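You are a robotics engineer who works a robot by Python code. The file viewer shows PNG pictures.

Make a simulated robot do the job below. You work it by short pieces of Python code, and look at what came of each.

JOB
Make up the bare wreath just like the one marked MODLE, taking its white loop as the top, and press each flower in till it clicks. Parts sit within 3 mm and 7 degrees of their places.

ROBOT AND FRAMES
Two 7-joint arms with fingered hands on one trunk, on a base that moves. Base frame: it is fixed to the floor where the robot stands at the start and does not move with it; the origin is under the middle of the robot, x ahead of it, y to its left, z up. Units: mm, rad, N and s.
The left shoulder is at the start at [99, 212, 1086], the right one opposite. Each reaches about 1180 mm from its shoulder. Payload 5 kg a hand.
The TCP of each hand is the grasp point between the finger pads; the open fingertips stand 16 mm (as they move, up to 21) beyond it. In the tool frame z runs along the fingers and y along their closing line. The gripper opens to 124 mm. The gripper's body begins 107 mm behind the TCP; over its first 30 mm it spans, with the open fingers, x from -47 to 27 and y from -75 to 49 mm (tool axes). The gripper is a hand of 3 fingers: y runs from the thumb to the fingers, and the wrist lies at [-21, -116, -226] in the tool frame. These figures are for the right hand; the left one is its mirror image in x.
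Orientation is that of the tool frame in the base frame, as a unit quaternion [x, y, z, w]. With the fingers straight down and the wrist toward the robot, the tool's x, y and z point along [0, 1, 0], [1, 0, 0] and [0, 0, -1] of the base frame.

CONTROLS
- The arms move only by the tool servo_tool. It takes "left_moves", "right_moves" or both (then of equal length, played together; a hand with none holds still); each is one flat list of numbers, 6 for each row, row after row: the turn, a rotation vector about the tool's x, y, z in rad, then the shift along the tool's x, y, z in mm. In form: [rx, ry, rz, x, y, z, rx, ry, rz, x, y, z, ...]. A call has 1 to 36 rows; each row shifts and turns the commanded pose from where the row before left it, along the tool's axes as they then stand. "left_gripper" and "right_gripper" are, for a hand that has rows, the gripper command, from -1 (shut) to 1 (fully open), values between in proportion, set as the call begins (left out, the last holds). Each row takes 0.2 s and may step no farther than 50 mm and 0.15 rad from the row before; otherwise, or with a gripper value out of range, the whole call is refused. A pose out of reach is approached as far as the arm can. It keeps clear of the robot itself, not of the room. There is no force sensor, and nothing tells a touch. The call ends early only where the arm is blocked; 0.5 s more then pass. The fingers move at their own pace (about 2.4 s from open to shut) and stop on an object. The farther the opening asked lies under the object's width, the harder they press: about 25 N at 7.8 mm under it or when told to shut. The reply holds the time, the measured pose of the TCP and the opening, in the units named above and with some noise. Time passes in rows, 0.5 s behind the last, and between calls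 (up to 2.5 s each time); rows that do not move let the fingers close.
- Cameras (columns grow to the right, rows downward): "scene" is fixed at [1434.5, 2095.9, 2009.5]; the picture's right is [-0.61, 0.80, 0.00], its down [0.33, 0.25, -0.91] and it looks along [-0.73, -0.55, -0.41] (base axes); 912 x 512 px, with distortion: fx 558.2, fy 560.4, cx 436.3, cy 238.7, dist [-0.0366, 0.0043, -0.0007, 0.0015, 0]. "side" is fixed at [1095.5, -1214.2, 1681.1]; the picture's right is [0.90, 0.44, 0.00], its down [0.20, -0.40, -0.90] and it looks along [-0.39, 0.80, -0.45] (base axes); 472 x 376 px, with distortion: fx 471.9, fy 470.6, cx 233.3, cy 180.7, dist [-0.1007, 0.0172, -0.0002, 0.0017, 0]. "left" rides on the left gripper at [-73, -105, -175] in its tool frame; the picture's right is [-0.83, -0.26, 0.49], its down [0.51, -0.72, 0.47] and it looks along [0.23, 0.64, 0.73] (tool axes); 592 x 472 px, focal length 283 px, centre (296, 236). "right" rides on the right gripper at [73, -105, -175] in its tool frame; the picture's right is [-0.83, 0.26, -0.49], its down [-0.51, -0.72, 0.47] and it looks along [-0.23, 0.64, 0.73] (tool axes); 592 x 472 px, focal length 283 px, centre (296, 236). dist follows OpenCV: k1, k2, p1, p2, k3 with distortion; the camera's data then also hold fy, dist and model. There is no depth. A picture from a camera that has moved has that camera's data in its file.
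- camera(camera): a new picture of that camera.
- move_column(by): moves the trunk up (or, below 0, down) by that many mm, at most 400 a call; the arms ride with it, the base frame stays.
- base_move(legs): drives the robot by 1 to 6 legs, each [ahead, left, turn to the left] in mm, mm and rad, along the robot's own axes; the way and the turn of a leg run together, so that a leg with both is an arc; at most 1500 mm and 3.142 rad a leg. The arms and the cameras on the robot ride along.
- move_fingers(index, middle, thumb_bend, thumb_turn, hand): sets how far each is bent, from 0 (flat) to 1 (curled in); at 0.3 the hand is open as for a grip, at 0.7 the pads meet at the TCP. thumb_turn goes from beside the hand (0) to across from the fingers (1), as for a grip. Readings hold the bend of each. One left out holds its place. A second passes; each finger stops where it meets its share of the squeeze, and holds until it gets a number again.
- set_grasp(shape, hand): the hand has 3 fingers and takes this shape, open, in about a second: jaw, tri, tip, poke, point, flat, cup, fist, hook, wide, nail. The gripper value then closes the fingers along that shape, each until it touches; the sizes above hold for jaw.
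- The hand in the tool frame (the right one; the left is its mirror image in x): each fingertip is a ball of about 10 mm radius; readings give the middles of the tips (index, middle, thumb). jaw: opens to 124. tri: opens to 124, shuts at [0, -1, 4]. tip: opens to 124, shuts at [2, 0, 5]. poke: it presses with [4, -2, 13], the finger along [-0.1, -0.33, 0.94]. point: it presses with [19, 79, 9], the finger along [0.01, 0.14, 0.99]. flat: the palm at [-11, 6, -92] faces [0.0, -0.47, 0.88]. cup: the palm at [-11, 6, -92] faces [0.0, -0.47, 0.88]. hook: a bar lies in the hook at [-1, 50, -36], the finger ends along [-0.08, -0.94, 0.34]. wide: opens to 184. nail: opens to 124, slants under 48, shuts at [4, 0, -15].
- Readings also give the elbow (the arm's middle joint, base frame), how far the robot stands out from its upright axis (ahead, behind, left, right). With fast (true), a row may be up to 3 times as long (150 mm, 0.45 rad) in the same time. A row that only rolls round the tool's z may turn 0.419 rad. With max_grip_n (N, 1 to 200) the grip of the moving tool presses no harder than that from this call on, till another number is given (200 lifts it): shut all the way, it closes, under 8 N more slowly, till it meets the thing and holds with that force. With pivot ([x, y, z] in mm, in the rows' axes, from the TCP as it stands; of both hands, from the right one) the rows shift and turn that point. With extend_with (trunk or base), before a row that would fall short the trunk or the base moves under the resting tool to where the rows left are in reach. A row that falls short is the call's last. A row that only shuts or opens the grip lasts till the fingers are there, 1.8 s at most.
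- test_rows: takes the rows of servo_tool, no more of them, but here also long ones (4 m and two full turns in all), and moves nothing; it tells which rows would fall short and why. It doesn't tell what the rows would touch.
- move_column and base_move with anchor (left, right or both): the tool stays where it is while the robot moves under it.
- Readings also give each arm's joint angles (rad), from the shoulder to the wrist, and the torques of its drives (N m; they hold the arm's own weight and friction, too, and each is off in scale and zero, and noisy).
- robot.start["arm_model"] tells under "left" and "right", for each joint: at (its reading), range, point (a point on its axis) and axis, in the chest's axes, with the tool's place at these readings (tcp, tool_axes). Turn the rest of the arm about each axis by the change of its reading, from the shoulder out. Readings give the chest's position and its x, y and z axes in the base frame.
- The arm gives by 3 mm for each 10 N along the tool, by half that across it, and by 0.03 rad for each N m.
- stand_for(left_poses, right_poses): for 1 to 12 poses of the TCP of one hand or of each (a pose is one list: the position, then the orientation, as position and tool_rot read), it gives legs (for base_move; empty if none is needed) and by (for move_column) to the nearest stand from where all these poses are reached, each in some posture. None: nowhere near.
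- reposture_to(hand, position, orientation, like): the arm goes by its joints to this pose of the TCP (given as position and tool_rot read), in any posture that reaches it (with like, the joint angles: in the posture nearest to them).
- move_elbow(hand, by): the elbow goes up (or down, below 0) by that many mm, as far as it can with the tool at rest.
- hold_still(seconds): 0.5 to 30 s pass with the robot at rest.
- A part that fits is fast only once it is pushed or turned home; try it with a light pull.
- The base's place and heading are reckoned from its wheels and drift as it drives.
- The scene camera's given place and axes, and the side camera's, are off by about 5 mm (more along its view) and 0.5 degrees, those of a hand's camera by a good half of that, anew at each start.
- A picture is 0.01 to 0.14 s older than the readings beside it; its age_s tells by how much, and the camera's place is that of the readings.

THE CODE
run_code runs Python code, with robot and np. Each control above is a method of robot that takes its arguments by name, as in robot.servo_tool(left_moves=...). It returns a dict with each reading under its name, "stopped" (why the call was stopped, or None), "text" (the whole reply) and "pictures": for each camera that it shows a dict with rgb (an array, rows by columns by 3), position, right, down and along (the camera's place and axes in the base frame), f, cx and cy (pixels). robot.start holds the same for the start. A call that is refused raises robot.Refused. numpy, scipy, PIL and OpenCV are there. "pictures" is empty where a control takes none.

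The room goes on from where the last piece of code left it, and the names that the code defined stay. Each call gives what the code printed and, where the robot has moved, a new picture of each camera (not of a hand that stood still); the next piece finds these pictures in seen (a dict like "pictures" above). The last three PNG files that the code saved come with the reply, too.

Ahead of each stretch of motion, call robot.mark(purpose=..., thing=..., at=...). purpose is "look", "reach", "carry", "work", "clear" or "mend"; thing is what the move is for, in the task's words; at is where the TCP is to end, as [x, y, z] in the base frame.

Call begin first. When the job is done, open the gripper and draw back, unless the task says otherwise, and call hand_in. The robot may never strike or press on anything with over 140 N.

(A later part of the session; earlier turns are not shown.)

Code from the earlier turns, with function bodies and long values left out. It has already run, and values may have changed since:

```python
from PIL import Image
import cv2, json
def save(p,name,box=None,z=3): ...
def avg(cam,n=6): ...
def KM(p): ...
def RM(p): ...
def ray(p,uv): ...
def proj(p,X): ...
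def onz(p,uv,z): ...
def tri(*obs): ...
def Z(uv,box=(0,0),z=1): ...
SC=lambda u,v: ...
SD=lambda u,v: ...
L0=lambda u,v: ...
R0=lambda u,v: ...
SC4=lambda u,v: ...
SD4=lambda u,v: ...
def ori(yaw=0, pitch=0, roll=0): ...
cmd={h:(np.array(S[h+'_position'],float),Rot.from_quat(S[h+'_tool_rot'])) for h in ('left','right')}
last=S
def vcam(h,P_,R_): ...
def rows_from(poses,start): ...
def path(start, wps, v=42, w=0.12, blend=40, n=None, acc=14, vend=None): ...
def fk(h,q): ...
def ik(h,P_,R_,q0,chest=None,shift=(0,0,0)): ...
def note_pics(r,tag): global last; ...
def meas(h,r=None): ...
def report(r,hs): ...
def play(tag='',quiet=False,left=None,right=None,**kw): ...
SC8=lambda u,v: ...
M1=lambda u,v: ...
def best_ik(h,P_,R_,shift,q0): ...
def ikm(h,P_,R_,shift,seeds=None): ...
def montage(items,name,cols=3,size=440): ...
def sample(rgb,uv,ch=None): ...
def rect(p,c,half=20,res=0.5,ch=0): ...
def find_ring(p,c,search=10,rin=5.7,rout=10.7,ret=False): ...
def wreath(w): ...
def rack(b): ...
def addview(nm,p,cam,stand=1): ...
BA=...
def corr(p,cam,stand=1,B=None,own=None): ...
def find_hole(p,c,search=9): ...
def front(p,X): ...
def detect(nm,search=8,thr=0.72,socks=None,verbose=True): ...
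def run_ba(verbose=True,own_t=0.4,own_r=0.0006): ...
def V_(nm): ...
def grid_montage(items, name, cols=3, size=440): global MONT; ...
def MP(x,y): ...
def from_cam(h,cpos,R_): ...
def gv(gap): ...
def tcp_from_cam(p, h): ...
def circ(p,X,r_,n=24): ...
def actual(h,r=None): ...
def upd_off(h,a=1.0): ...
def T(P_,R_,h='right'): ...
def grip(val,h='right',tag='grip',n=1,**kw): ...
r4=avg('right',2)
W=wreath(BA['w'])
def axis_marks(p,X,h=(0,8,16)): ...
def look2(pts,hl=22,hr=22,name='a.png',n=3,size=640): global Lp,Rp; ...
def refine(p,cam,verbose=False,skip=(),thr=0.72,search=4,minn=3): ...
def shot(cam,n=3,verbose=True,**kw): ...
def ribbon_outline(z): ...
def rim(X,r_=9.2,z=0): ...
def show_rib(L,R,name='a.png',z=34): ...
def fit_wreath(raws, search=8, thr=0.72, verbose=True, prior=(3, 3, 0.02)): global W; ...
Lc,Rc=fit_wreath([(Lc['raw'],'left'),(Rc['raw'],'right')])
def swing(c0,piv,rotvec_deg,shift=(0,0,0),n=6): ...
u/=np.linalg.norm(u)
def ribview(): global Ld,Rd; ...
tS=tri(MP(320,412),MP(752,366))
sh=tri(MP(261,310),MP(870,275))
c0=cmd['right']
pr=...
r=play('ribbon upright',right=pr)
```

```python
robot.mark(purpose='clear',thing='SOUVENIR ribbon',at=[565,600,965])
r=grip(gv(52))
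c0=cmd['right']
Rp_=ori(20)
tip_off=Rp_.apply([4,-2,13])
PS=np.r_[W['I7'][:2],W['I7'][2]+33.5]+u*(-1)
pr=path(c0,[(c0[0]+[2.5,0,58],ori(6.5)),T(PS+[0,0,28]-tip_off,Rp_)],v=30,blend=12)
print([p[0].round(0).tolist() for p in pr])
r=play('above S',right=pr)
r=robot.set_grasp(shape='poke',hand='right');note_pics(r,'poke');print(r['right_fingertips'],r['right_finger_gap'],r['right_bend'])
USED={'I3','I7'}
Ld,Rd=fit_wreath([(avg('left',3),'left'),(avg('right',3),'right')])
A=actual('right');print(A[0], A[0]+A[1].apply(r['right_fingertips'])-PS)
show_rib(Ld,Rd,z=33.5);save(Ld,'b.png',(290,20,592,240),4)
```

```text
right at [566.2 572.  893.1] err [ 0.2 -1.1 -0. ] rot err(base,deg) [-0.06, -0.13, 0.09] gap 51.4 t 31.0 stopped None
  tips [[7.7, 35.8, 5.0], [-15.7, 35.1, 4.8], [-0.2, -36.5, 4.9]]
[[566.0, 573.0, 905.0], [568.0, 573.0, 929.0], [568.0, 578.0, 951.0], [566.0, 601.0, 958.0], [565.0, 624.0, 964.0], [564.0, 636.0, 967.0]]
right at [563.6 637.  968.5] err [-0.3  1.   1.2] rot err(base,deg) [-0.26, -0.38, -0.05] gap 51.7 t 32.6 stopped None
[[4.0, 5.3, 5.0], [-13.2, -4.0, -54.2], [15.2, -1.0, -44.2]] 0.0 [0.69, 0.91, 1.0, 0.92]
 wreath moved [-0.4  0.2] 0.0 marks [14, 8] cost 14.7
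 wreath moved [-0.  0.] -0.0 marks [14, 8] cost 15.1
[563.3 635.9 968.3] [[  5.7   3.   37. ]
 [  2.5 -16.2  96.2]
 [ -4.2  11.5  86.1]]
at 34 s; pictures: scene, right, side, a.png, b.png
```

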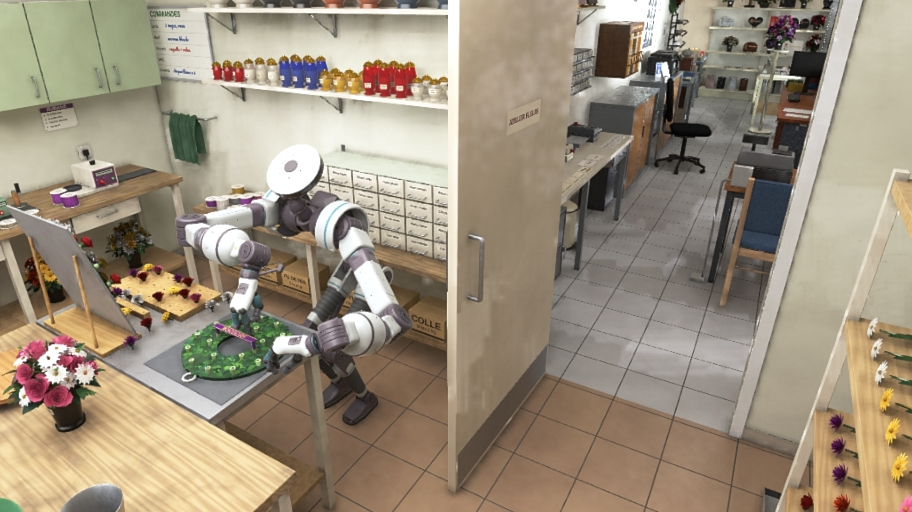

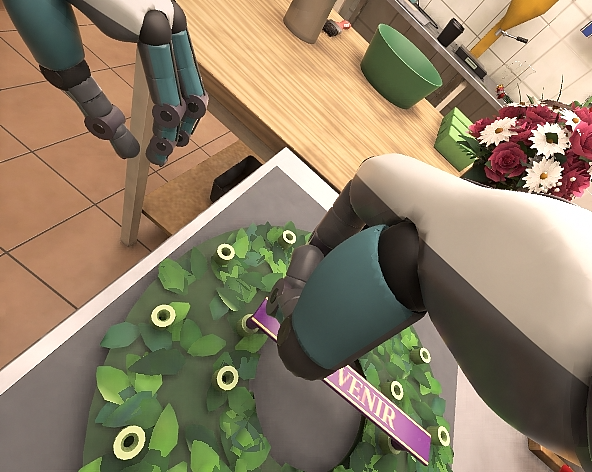

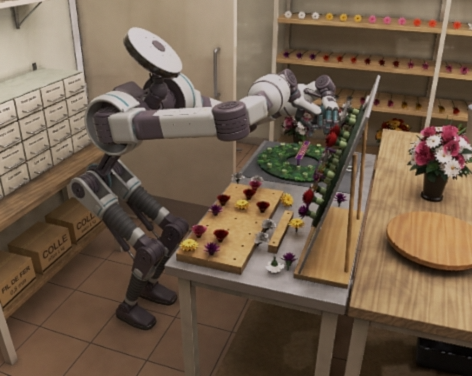

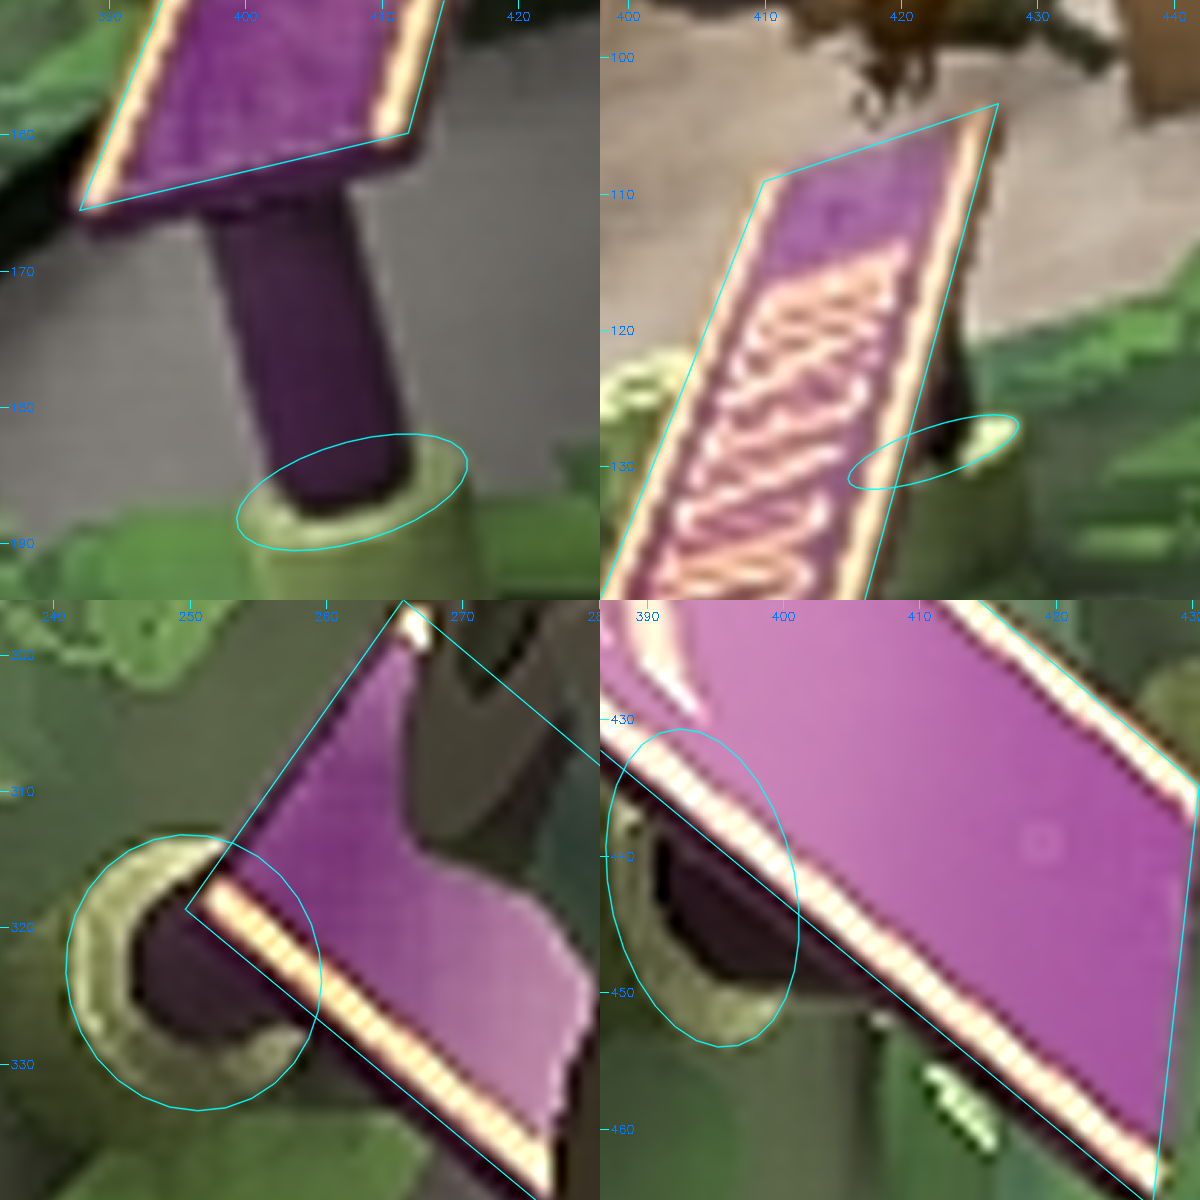

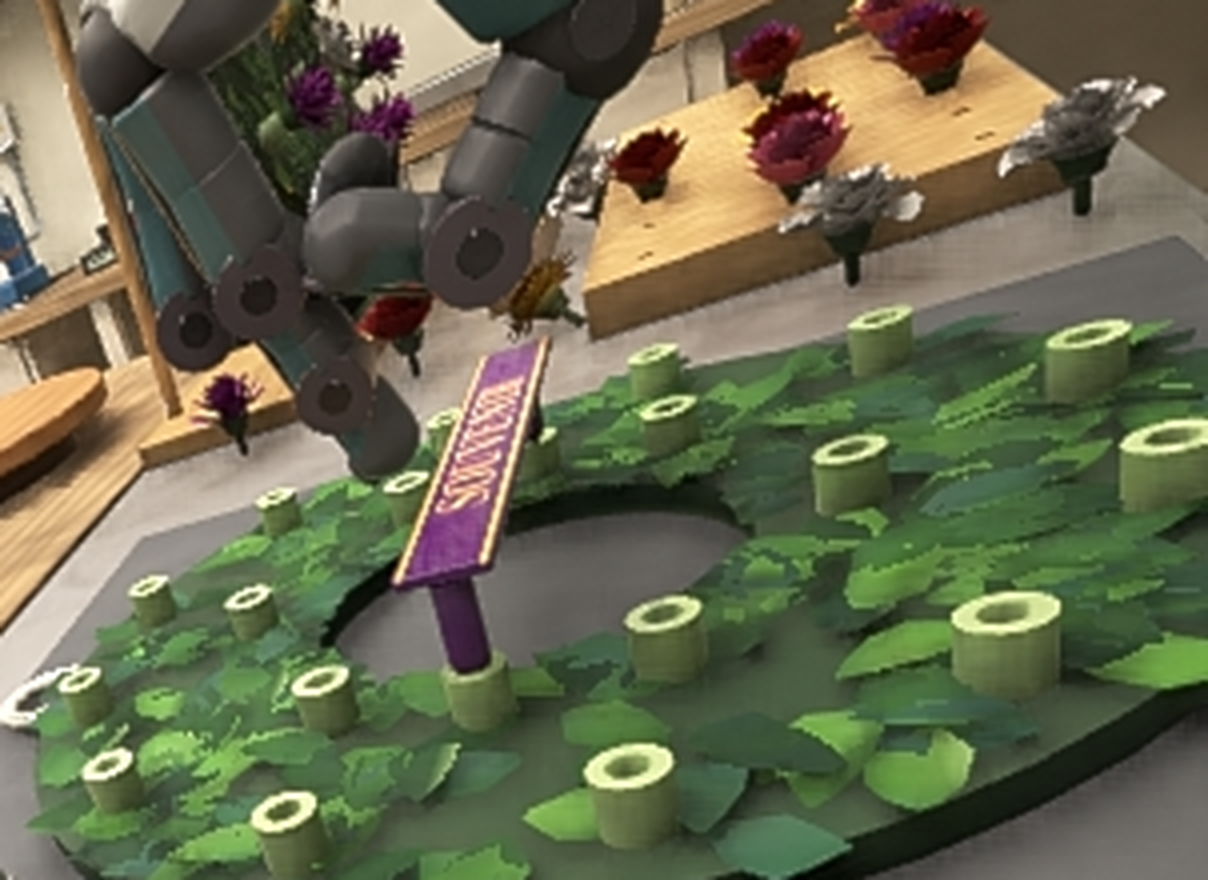

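```python
c0=cmd['right'];d=np.array([-5.0,-3.5,0])
pr=[(c0[0]+d*f+[0,0,-z],c0[1]) for f,z in ((.6,8),(1,17),(1,24),(1,28),(1,31.5),(1,34.5),(1,36.5))]
robot.mark(purpose='work',thing='SOUVENIR ribbon',at=(c0[0]+d+[0,0,-27]).tolist())
t0=np.array(last['right_joint torques'])
r=play('press S',right=pr);print(np.array(r['right_joint torques'])-t0,r['right_fingertips'])
A=actual('right');print(A[0], A[0]+A[1].apply(r['right_fingertips'])[0]-PS)
Le=shot('left');grid_montage([(Le,tuple(proj(Le,W['I7']+[0,0,30])),40,proj(Le,ribbon_outline(33.5)),proj(Le,rim(W['I7'])))],'a.png',cols=1,size=700)
```

```text
right at [560.6 633.1 939.9] err [1.7 0.6 9.1] rot err(base,deg) [0.53, -0.65, -0.21] gap 0.0 t 36.2 stopped None
[-14.6  -1.7  -7.8   4.2   2.   -0.9  -0.2] [[5.2, -3.0, 2.4], [-12.8, -4.3, -56.8], [7.4, -4.1, -49.7]]
[560.6 633.2 939.7] [-5.2 -1.3 10.9]
left 13 marks, rms 0.10 [ 1.7 -1.4 -0.2] [0.0, 0.06, 0.02]
at 36 s; pictures: scene, right, side, a.png
```

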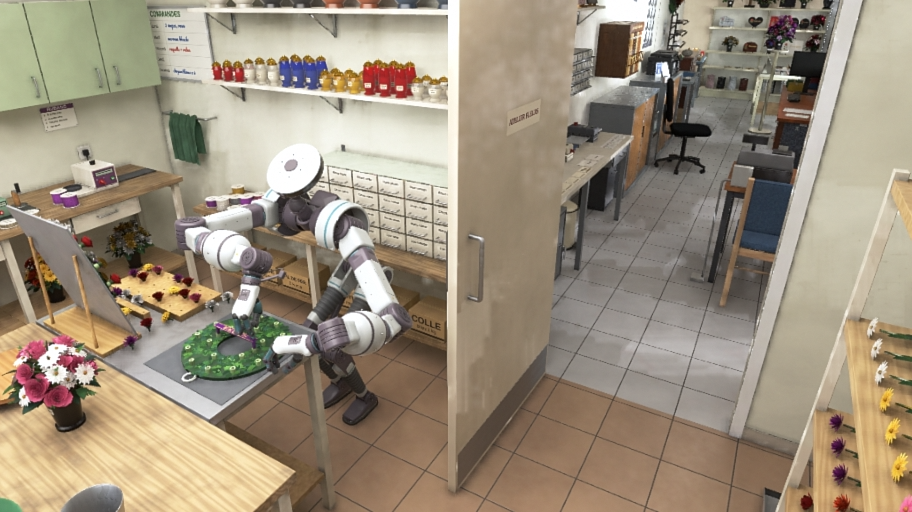

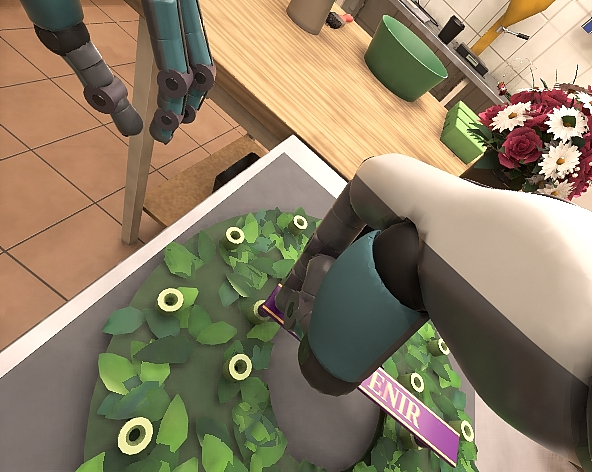

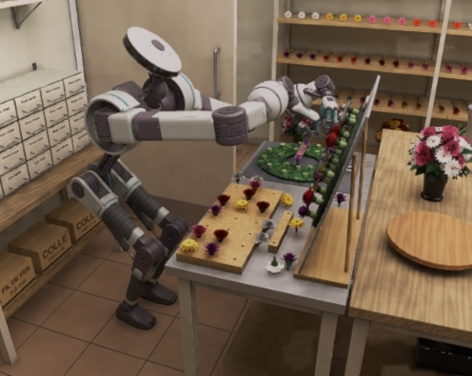

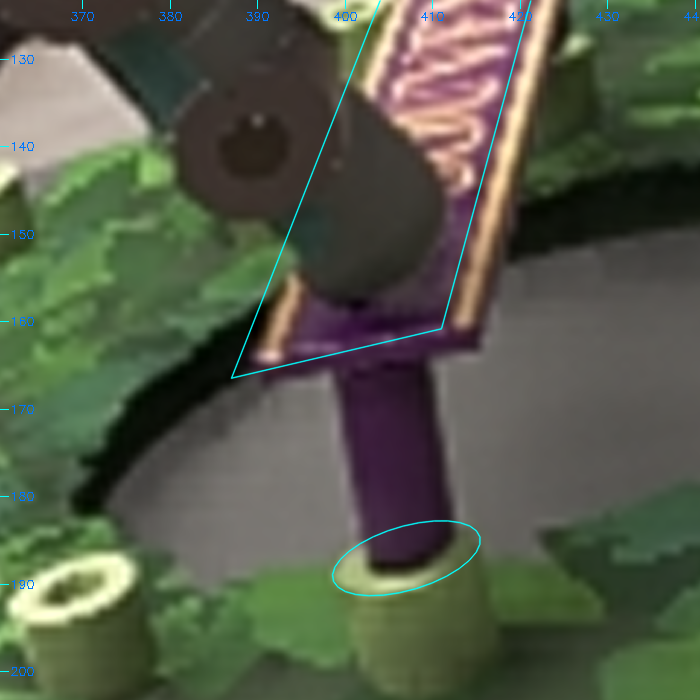

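```python
c0=cmd['right']
PR=np.r_[W['I3'][:2],W['I3'][2]+33.5]+u*3
Rq=ori(45,17); ball=np.array([4.0,5.3,5.0])
tgt=T(PR+[0,0,22]-Rq.apply(ball),Rq)
pr=[(c0[0]+[0.5,0,4],c0[1]),(c0[0]+[1.5,0,9],c0[1])]
pr+=path(pr[-1],[(pr[-1][0]+[2,0,25],c0[1]),(tgt[0]+[0,20,18],ori(42,15)),tgt],blend=15,acc=12,vend=10)
print(len(pr))
robot.mark(purpose='work',thing='SOUVENIR ribbon',at=(tgt[0]+[0,0,-12]).tolist())
r=play('above R',right=pr);print(r['right_fingertips'])
A=actual('right');print(A[0], A[0]+A[1].apply(r['right_fingertips'])[0]-PR)
Ld,Rd=fit_wreath([(avg('left',3),'left'),(avg('right',3),'right')])
grid_montage([(Ld,tuple(proj(Ld,W[k]+[0,0,25])),30,proj(Ld,ribbon_outline(33.5)),proj(Ld,rim(W[k]))) for k in('I7','I3')],'a.png',cols=2,size=600)
```

```text
11
right at [579.7 451.8 951.4] err [ 0.  -1.6 -0.2] rot err(base,deg) [0.07, 0.05, -0.03] gap 0.0 t 38.8 stopped None
[[4.0, 1.2, 3.3], [-12.8, -4.3, -56.8], [7.4, -4.1, -49.7]]
[579.8 452.6 950.8] [-3.6 -3.4 21.6]
 wreath moved [0.2 0.6] -0.0 marks [14, 8] cost 16.9
 wreath moved [ 0. -0.] -0.01 marks [13, 8] cost 12.4
at 39 s; pictures: scene, right, side, a.png
```

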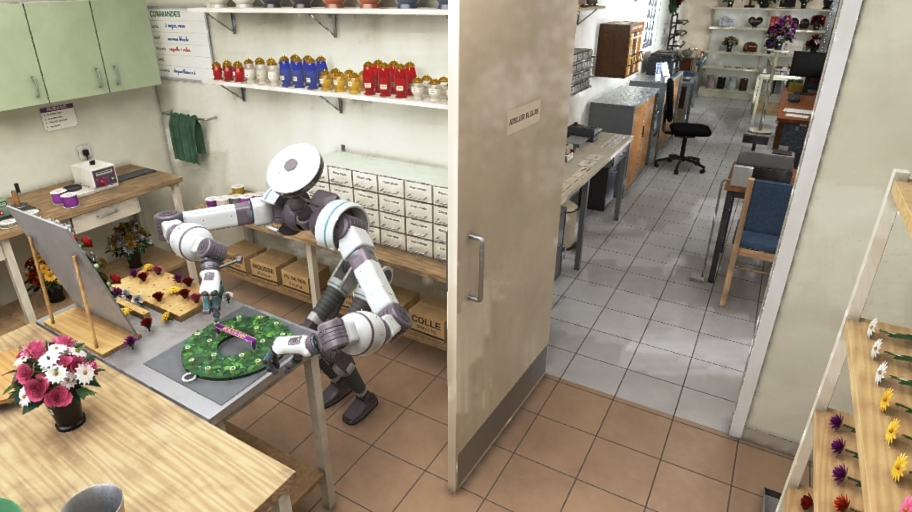

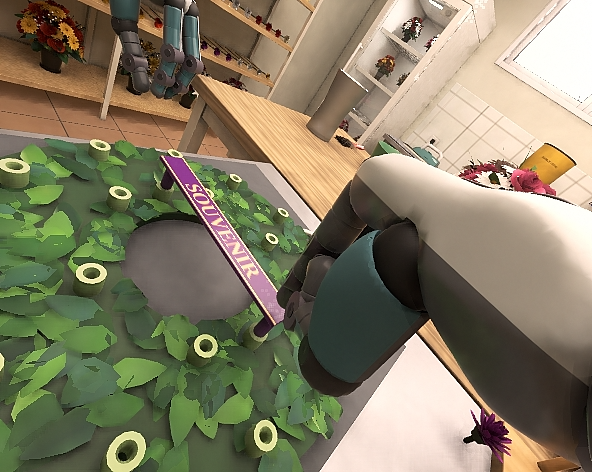

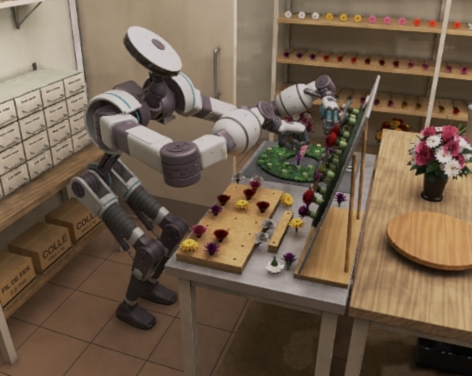

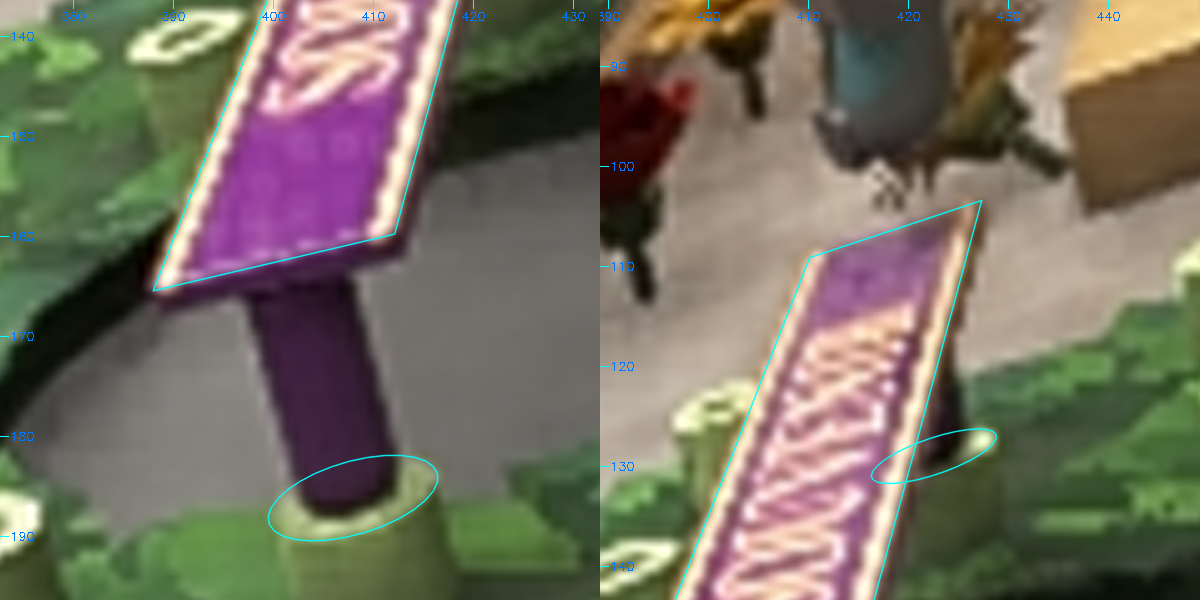

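```python
TZ=861.5
RK=rack(BA['b'])
def profile(p,X,name=None,half=40,s=5.5):
    d=X-p['position'];d[2]=0;d/=np.linalg.norm(d);e=np.array([d[1],-d[0],0])
    a=np.arange(-half,half,1/s);z=np.arange(68,-12,-1/s);A,Zz=np.meshgrid(a,z)
    pts=X+A.reshape(-1,1)*e+Zz.reshape(-1,1)*np.array([0,0,1.])
    uv=proj(p,pts).reshape(A.shape+(2,)).astype(np.float32)
    im=cv2.remap(p['rgb'],uv[...,0],uv[...,1],cv2.INTER_CUBIC)
    for zz in range(0,61,10):
        y=int((68-zz)*s);cv2.line(im,(0,y),(14,y),(0,255,255),1);cv2.line(im,(int(half*s)-4,y),(int(half*s)+4,y),(0,255,255),1);cv2.putText(im,str(zz),(16,y+4),0,.4,(0,255,255),1)
    for aa in range(-30,31,10):
        x=int((aa+half)*s);cv2.line(im,(x,0),(x,12),(0,255,255),1)
    return im
def tile(ims,name,cols=3):
    ims=list(ims)
    while len(ims)%cols: ims.append(np.zeros_like(ims[0]))
    Image.fromarray(np.vstack([np.hstack(ims[i:i+cols]) for i in range(0,len(ims),cols)])).save(name)
L6=V_('l6');L3=V_('l3')
z6=lambda u,v:(L6,Z((u,v),(290,20),4.6))
FL={}
FL['GA']=tri(z6(1244,241),(V_('sc'),Z((830,347),(90,245),6)),(V_('sd'),Z((467,317),(160,130),6)))
FL['GB']=tri(z6(980,321),(V_('sc'),Z((738,400),(90,245),6)))
FL['PA']=tri(z6(281,518),(V_('l2'),(580.3,57.8)),(V_('r2'),(192.3,270.3)))
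FL['RA']=tri((V_('l3'),Z((660,429),(220,0),3.8)),(V_('r2'),(217.1,308.6)),(V_('l0'),Z((1331,496),(0,0),2.4)))
FL['YA']=tri(z6(530,343),(V_('sd'),Z((819,610),(160,130),6)))
for k,v in FL.items(): print(k,v)
FL={k:np.r_[v[0][:2],TZ] for k,v in FL.items()}
tile([profile(L6,FL['GA']),profile(L6,FL['GB']),profile(L6,FL['PA']),profile(Lc,FL['RA']),profile(L6,FL['YA']),profile(L3,RK['H24']-[0,0,16]),profile(V_('sd'),RK['H11']-[0,0,16]),profile(V_('sd'),RK['H10']-[0,0,16]),profile(V_('sd'),RK['H00']-[0,0,16])],'a.png')
```

```text
GA (array([411. , 258.2, 865. ]), array([1.5, 1.9, 1.9]))
GB (array([488. , 266.1, 864. ]), array([0.3, 0.3]))
PA (array([804.3, 257.2, 863.3]), array([0.5, 0.8, 0.4]))
RA (array([711.3, 194. , 863.6]), array([0.3, 0.5, 0.6]))
YA (array([723.7,  33. , 863.2]), array([0.5, 0.5]))
at 39 s; pictures: a.png
```

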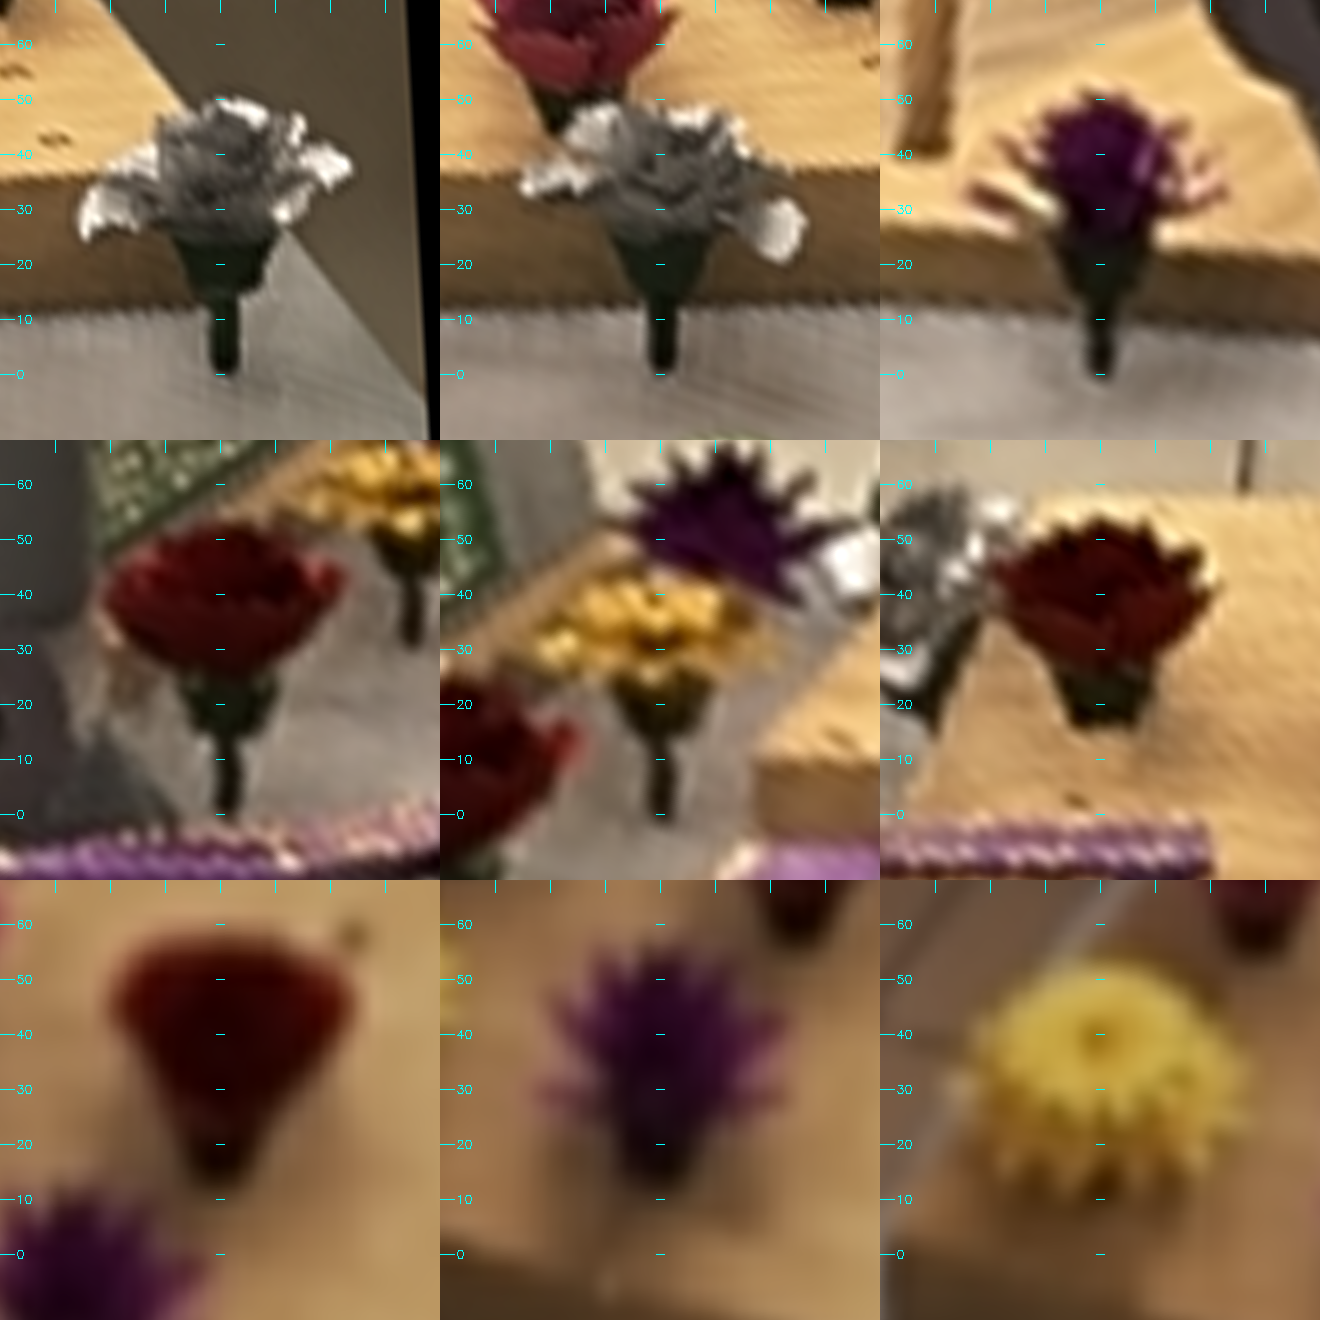

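```python
r4c=refine(r4,'right',True) if False else corr(r4,'right')
SDv=V_('sd');SCv=V_('sc')
def around(p,X,mm=38):
    d=np.linalg.norm(np.array(X)-p['position']);c=proj(p,X); h=np.linalg.norm(proj(p,np.array(X)+mm*np.array(p['right']))-c)
    return (p,tuple(c),float(h))
Xy=[635,180,880]
grid_montage([around(p,Xy) for p in (Ld,V_('r3'),V_('r2'),SCv,SDv,r4c)],'a.png')
Xc=[645,-15,890];Xd=[655,-97,890]
grid_montage([around(p,X) for X in (Xc,Xd) for p in (V_('r0'),V_('m1'),SDv)]+[around(L3,Xc),around(SCv,Xc),around(SCv,Xd)],'b.png')
Xu=[730,-185,885];Xp=[760,-145,885]
grid_montage([around(p,X,42) for X in (Xu,Xp) for p in (V_('r0'),V_('m1'),SDv,L6)],'c.png',cols=4,size=360)
```

```text
at 39 s; pictures: a.png, b.png, c.png
```

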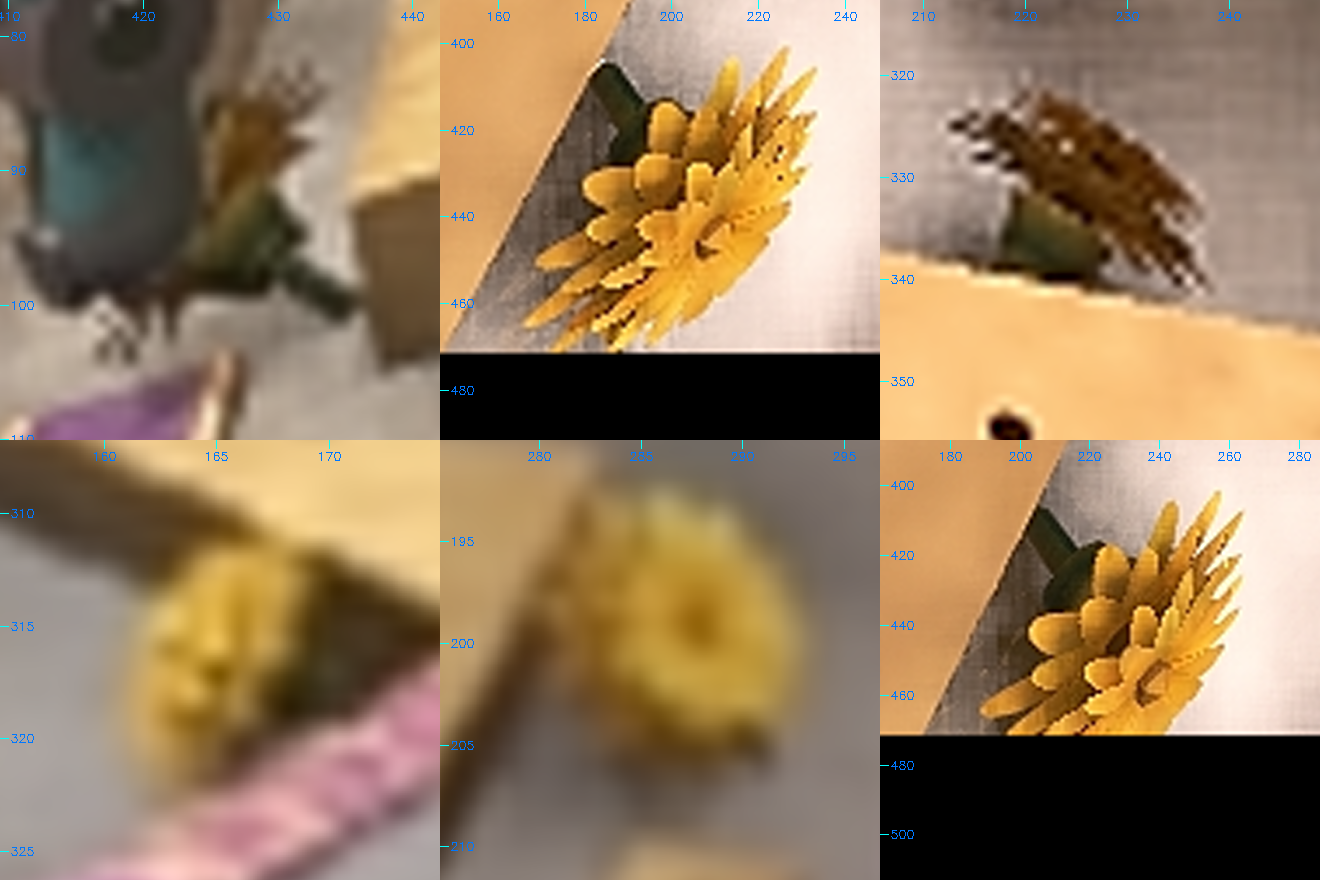

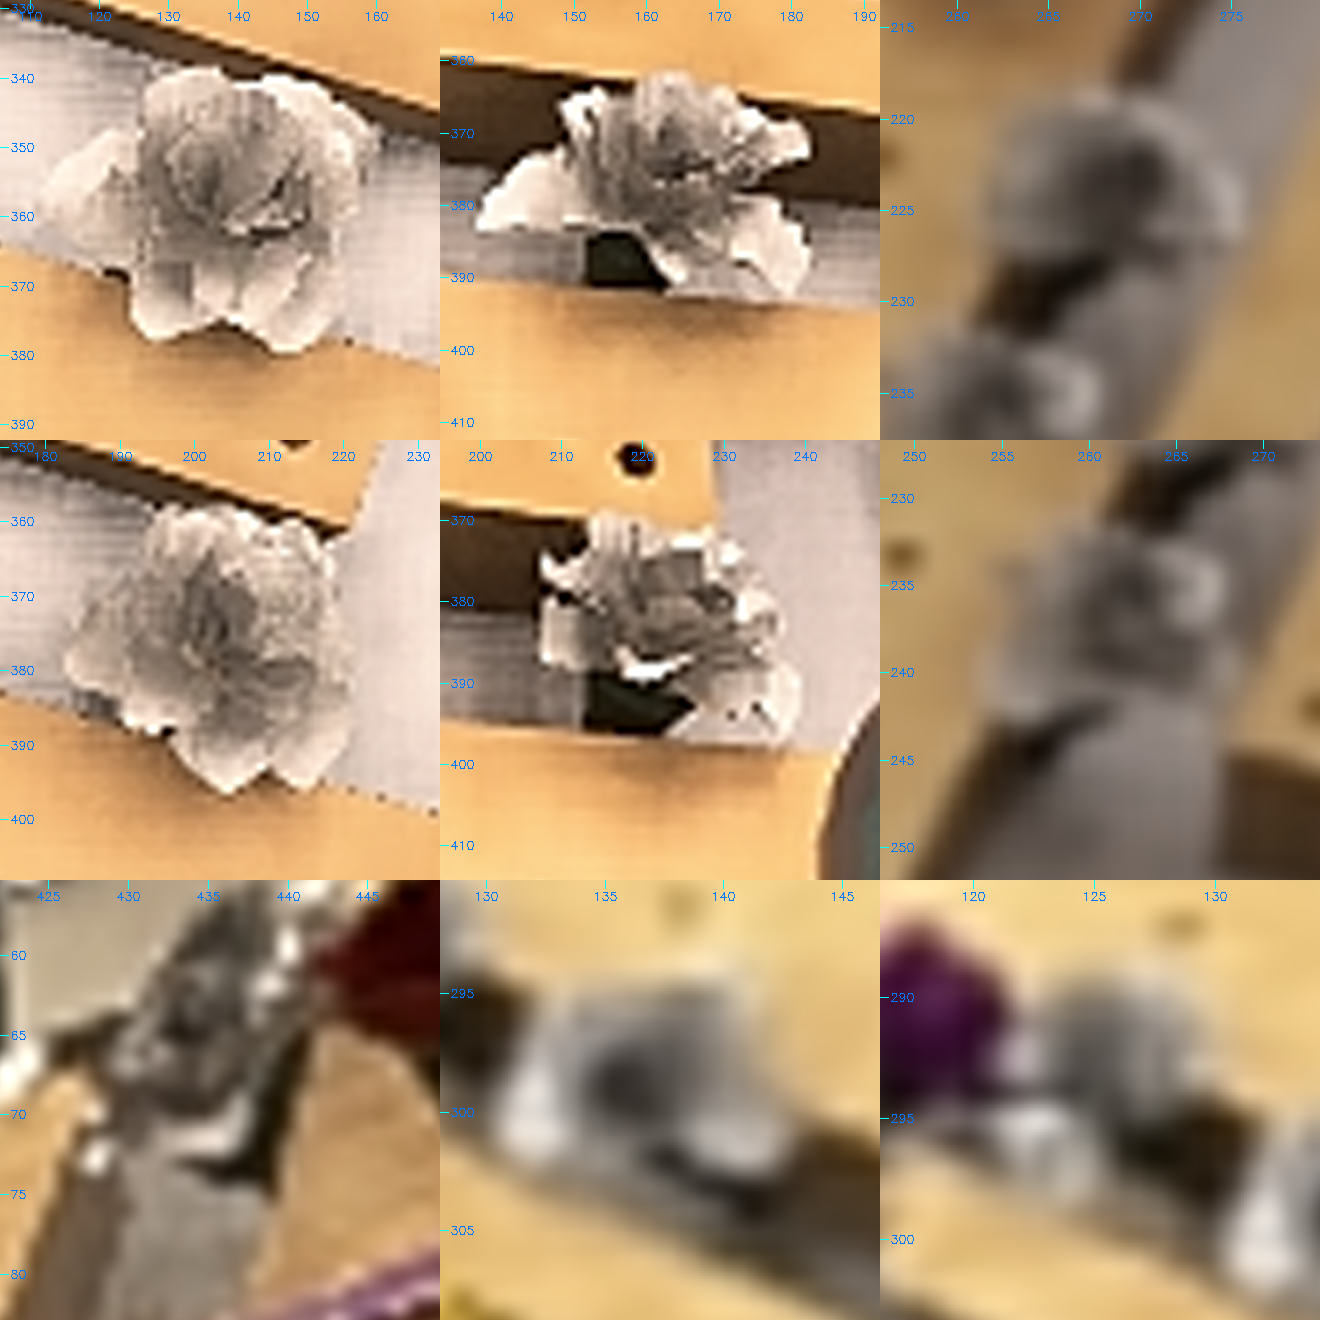

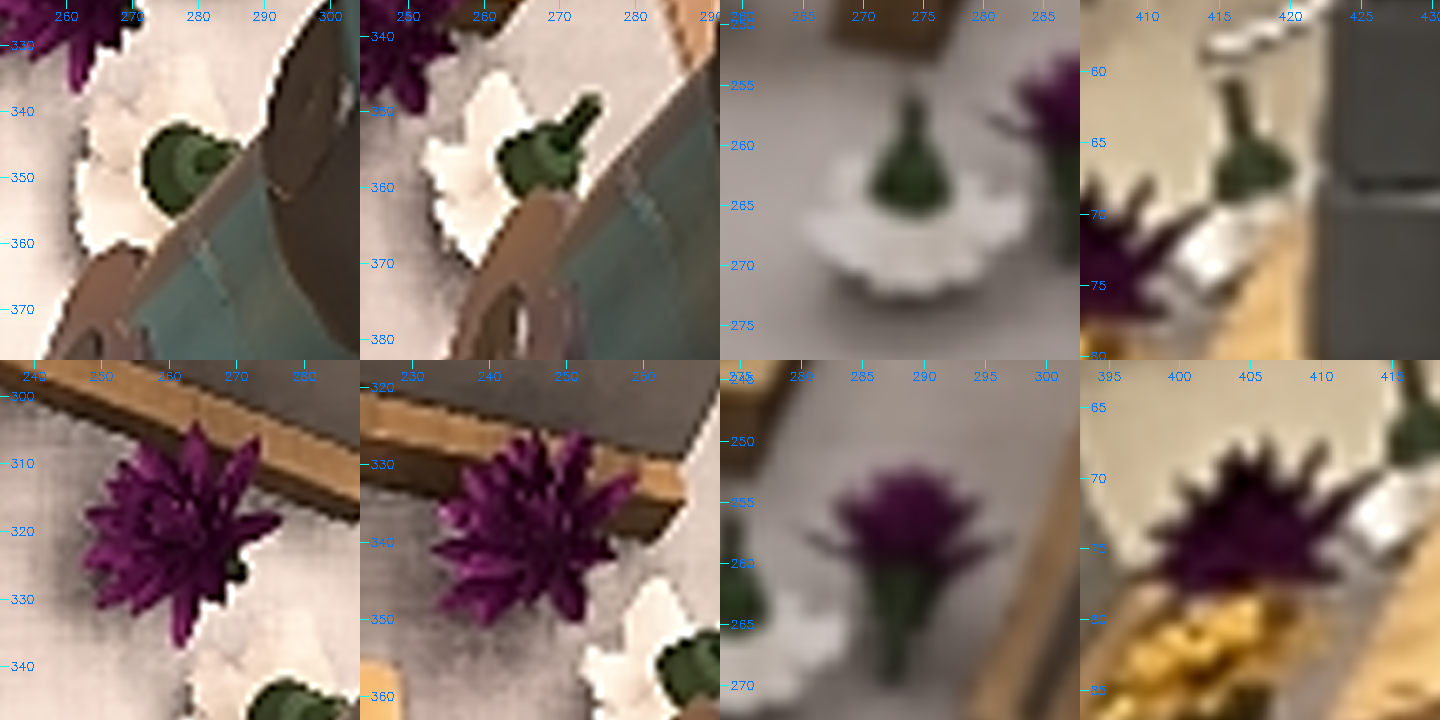

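```python
print('GU tip',tri(MP(591,101),MP(913,98),MP(1230,82)))
print('GU shoulder',tri(MP(205,163),MP(556,148),MP(911,155)))
print('PB head',tri(MP(165,515),MP(535,520),MP(912,510)), 'tip on table',onz(*MP(888,682),865))
grid_montage([around(p,Xy) for p in (Ld,V_('r3'),V_('r2'),SCv,SDv,r4c)],'a.png')
tY=tri(MP(352,308),MP(603,70));hY=tri(MP(712,238),MP(1132,620),MP(1155,683));print('YL tip',tY,'head',hY)
aY=hY[0]-tY[0];print(np.linalg.norm(aY),np.degrees(np.arccos(aY[2]/np.linalg.norm(aY))),np.degrees(np.arctan2(aY[1],aY[0])))
grid_montage([around(p,X) for X in (Xc,Xd) for p in (V_('r0'),V_('m1'),SDv)]+[around(L3,Xc),around(SCv,Xc),around(SCv,Xd)],'b.png')
print('GC',tri(MP(205,175),MP(672,140),MP(1120,180),MP(185,1012),MP(622,1085)))
print('GD',tri(MP(215,615),MP(665,575),MP(1135,600),MP(1095,1055)))
print('bar',tri((V_('r0'),Z((163,718),(0,0),2.4)),(V_('m1'),Z((245,1095),(0,0),3.2))),tri((V_('r0'),Z((513,833),(0,0),2.4)),(V_('m1'),Z((703,1161),(0,0),3.2))))
for uv in [(108,737),(148,683),(545,818),(531,868)]: print(onz(V_('r0'),Z(uv,(0,0),2.4),888.4))
for uv in [(503,850)]: print('rack corner',onz(V_('r3'),Z(uv,(0,0),2.4),888.4))
print('rack corner',onz(SDv,Z((488,822),(160,130),6),888.4),onz(SDv,Z((98,738),(160,130),6),888.4),onz(SDv,Z((428,320),(160,130),6),888.4))
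print({k:v.round(1).tolist() for k,v in RK.items()})
```

```text
GU tip (array([ 732.2, -184.3,  908.3]), array([1. , 0.5, 1.1]))
GU shoulder (array([ 732.8, -185.6,  893.3]), array([0.8, 0.8, 0.3]))
PB head (array([ 760.7, -139.4,  890.2]), array([1.6, 1.5, 0.1])) tip on table [ 768.1 -172.   865. ]
YL tip (array([614.6, 194.8, 863. ]), array([0.4, 0.4])) head (array([629.3, 179.7, 920.8]), array([3.9, 6. , 2.5]))
61.56542592253575 19.993662390200804 -45.69689121752912
GC (array([649.4, -11.4, 900.9]), array([2.4, 2. , 3.9, 5.3, 4.2]))
GD (array([658.7, -90.8, 901.8]), array([0.1, 2.4, 1.7, 2.5]))
bar (array([675.6,  91.3, 887.6]), array([0.4, 0.4])) (array([694.9, -91.7, 889.2]), array([0.1, 0.1]))
[658.2 103.3 888.4]
[686.9 107.1 888.4]
[ 710.2 -105.4  888.4]
[ 682.3 -109.5  888.4]
rack corner [604.6 231.1 888.4]
rack corner [ 658.  -244.2  888.4] [ 462.1 -267.1  888.4] [408.3 204.8 888.4]
{'H00': [486.1, -234.1, 888.4], 'H01': [478.3, -164.5, 888.4], 'H02': [470.6, -94.9, 888.4], 'H03': [462.8, -25.4, 888.4], 'H04': [455.0, 44.2, 888.4], 'H05': [447.3, 113.8, 888.4], 'H06': [439.5, 183.4, 888.4], 'H10': [555.7, -226.3, 888.4], 'H11': [547.9, -156.7, 888.4], 'H12': [540.2, -87.2, 888.4], 'H13': [532.4, -17.6, 888.4], 'H14': [524.6, 52.0, 888.4], 'H15': [516.9, 121.6, 888.4], 'H16': [509.1, 191.2, 888.4], 'H20': [625.3, -218.6, 888.4], 'H21': [617.5, -149.0, 888.4], 'H22': [609.8, -79.4, 888.4], 'H23': [602.0, -9.8, 888.4], 'H24': [594.2, 59.8, 888.4], 'H25': [586.5, 129.3, 888.4], 'H26': [578.7, 198.9, 888.4]}
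at 39 s; pictures: a.png, b.png
```

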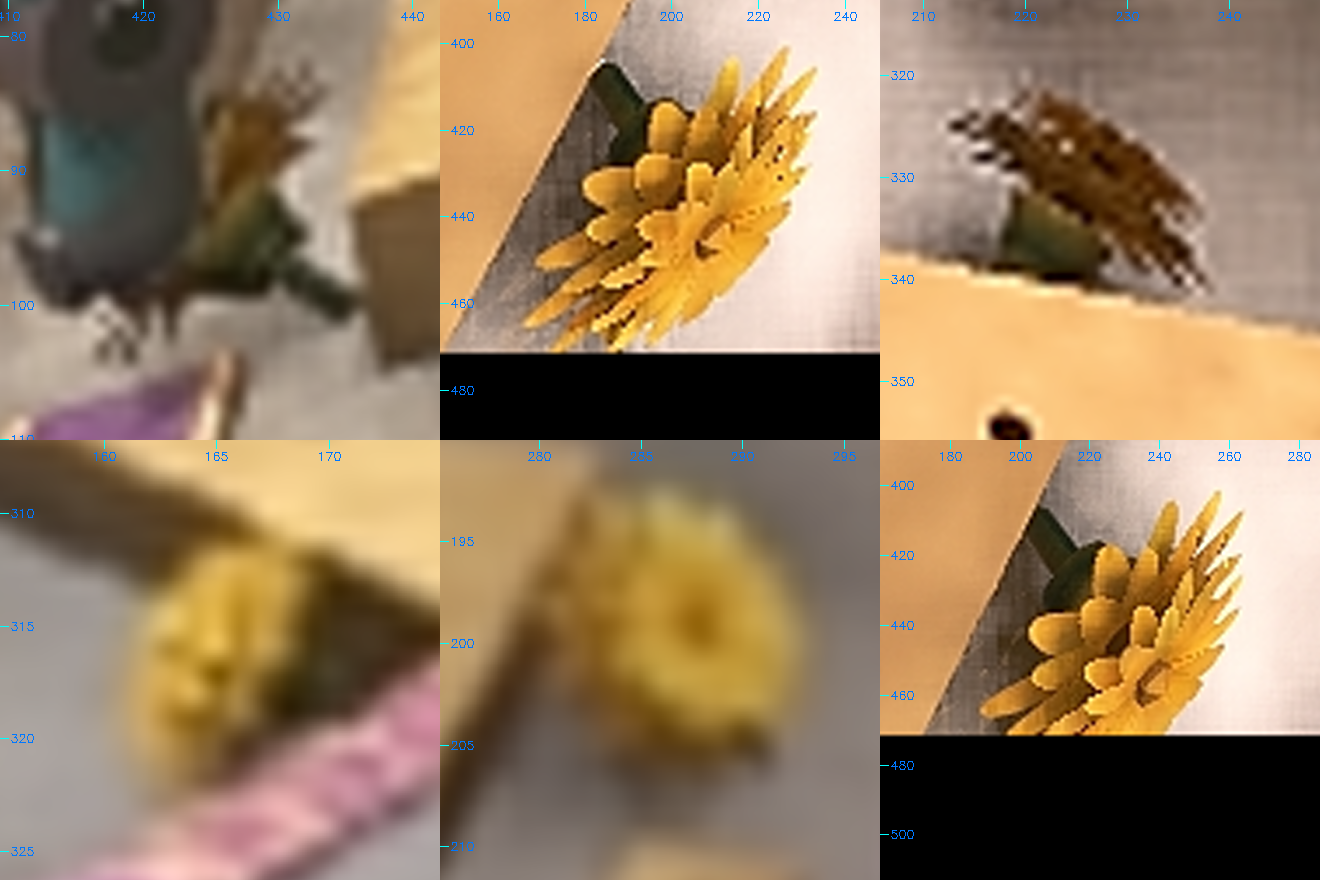

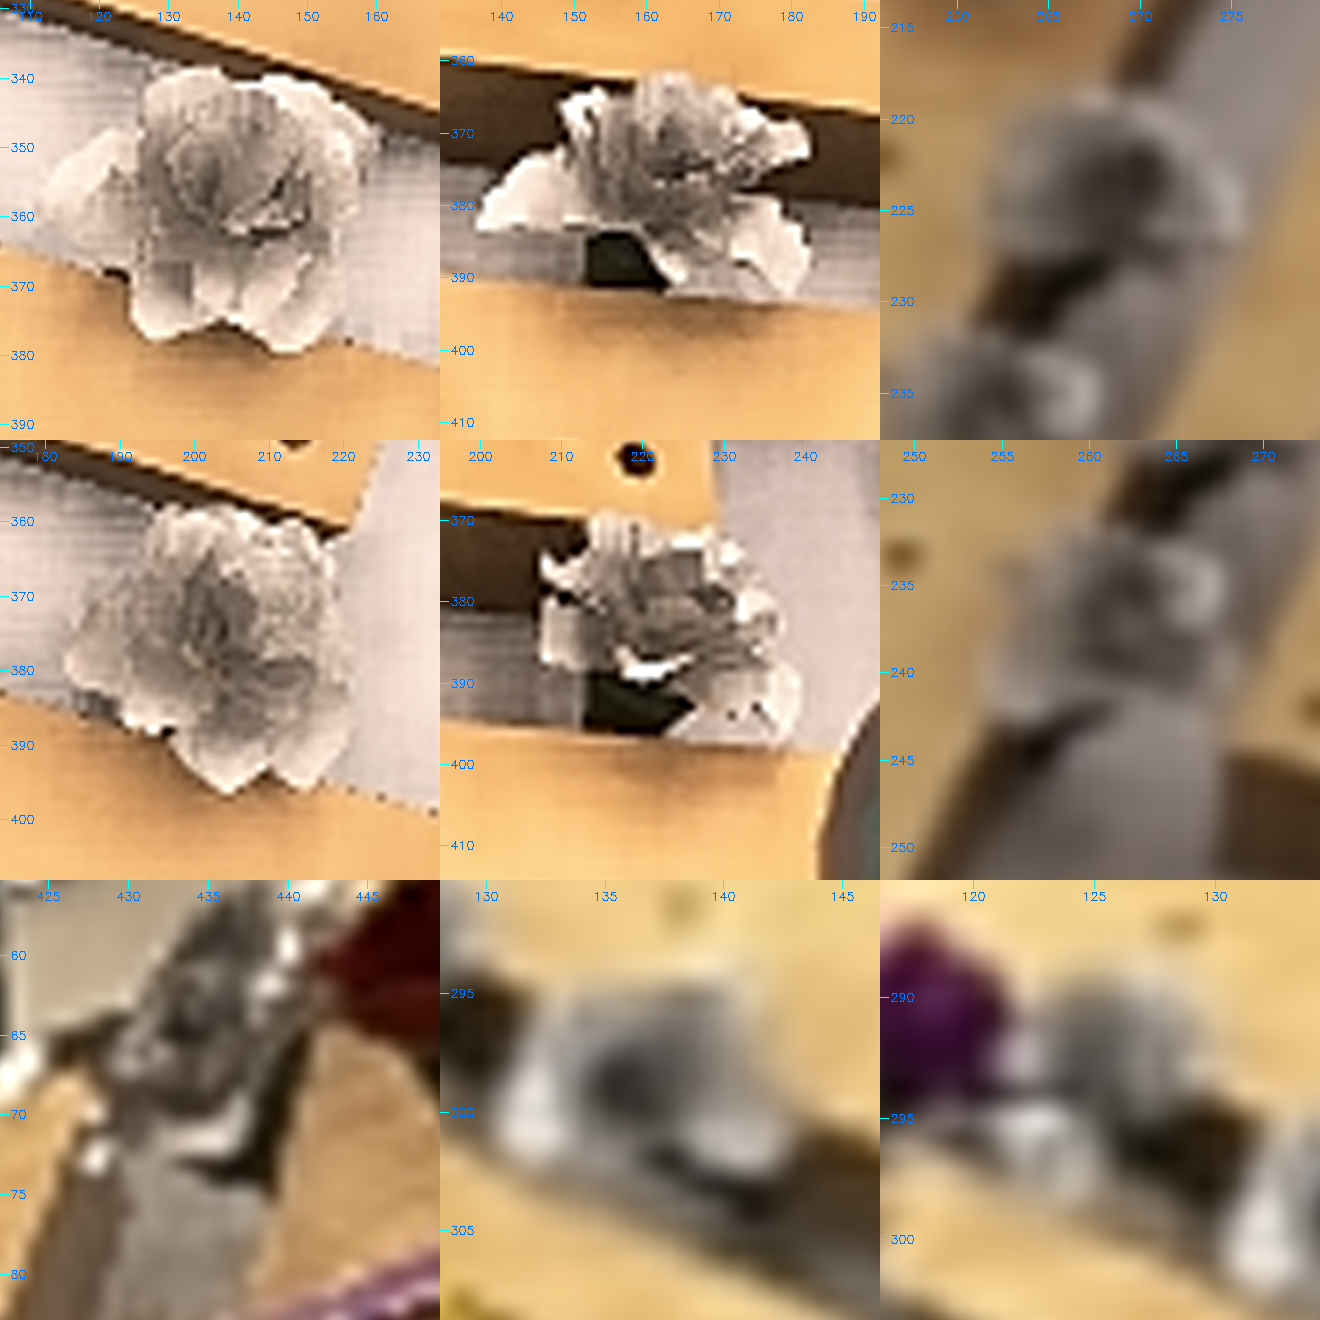

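```python
c0=cmd['right'];d=np.array([4.0,3.5,0])
pr=[(c0[0]+d*f+[0,0,-z],c0[1]) for f,z in ((.7,5),(1,10),(1,13.5),(1,16.5),(1,18.5))]
robot.mark(purpose='work',thing='SOUVENIR ribbon',at=(c0[0]+d+[0,0,-12]).tolist())
t0=np.array(last['right_joint torques'])
r=play('press R',right=pr);print(np.array(r['right_joint torques'])-t0,r['right_fingertips'])
Le=shot('left')
c0=cmd['right']
pr=[(c0[0]+[0,0,5],c0[1]),(c0[0]+[0,0,14],c0[1])]
pr+=path(pr[-1],[(pr[-1][0]+[0,-25,50],ori(52,5))],acc=16,vend=14)
robot.mark(purpose='clear',thing='SOUVENIR ribbon',at=pr[-1][0].tolist())
r=play('off R',right=pr)
r=robot.set_grasp(shape='jaw',hand='right');note_pics(r,'jaw');print(r['right_fingertips'],r['right_finger_gap'])
Ld,Rd=fit_wreath([(avg('left',3),'left'),(avg('right',3),'right')])
grid_montage([(L,tuple(proj(L,W[k]+[0,0,25])),30,proj(L,ribbon_outline(33.5)),proj(L,rim(W[k]))) for L in(Le,Ld) for k in('I7','I3')],'a.png',cols=2,size=500)
```

```text
right at [584.7 455.6 937.9] err [ 1.  -1.3  4.8] rot err(base,deg) [0.41, -0.07, -0.16] gap 0.0 t 40.0 stopped None
[-6.1 -0.9 -3.8  1.8  0.8 -0.8 -0.1] [[4.4, 1.7, 4.2], [-12.8, -4.3, -56.8], [7.4, -4.1, -49.7]]
left no marks
right at [583.5 429.8 996.5] err [-0.2 -2.1 -0.6] rot err(base,deg) [0.17, -0.14, -0.21] gap 0.0 t 41.7 stopped None
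[[6.7, 66.1, 6.0], [-16.2, 62.8, 4.6], [1.3, -69.4, 2.9]] 114.9
 wreath moved [-0.4 -0.4] 0.08 marks [14, 12] cost 17.3
 wreath moved [-0.  0.] -0.0 marks [14, 12] cost 18.2
at 43 s; pictures: scene, right, side, a.png
```

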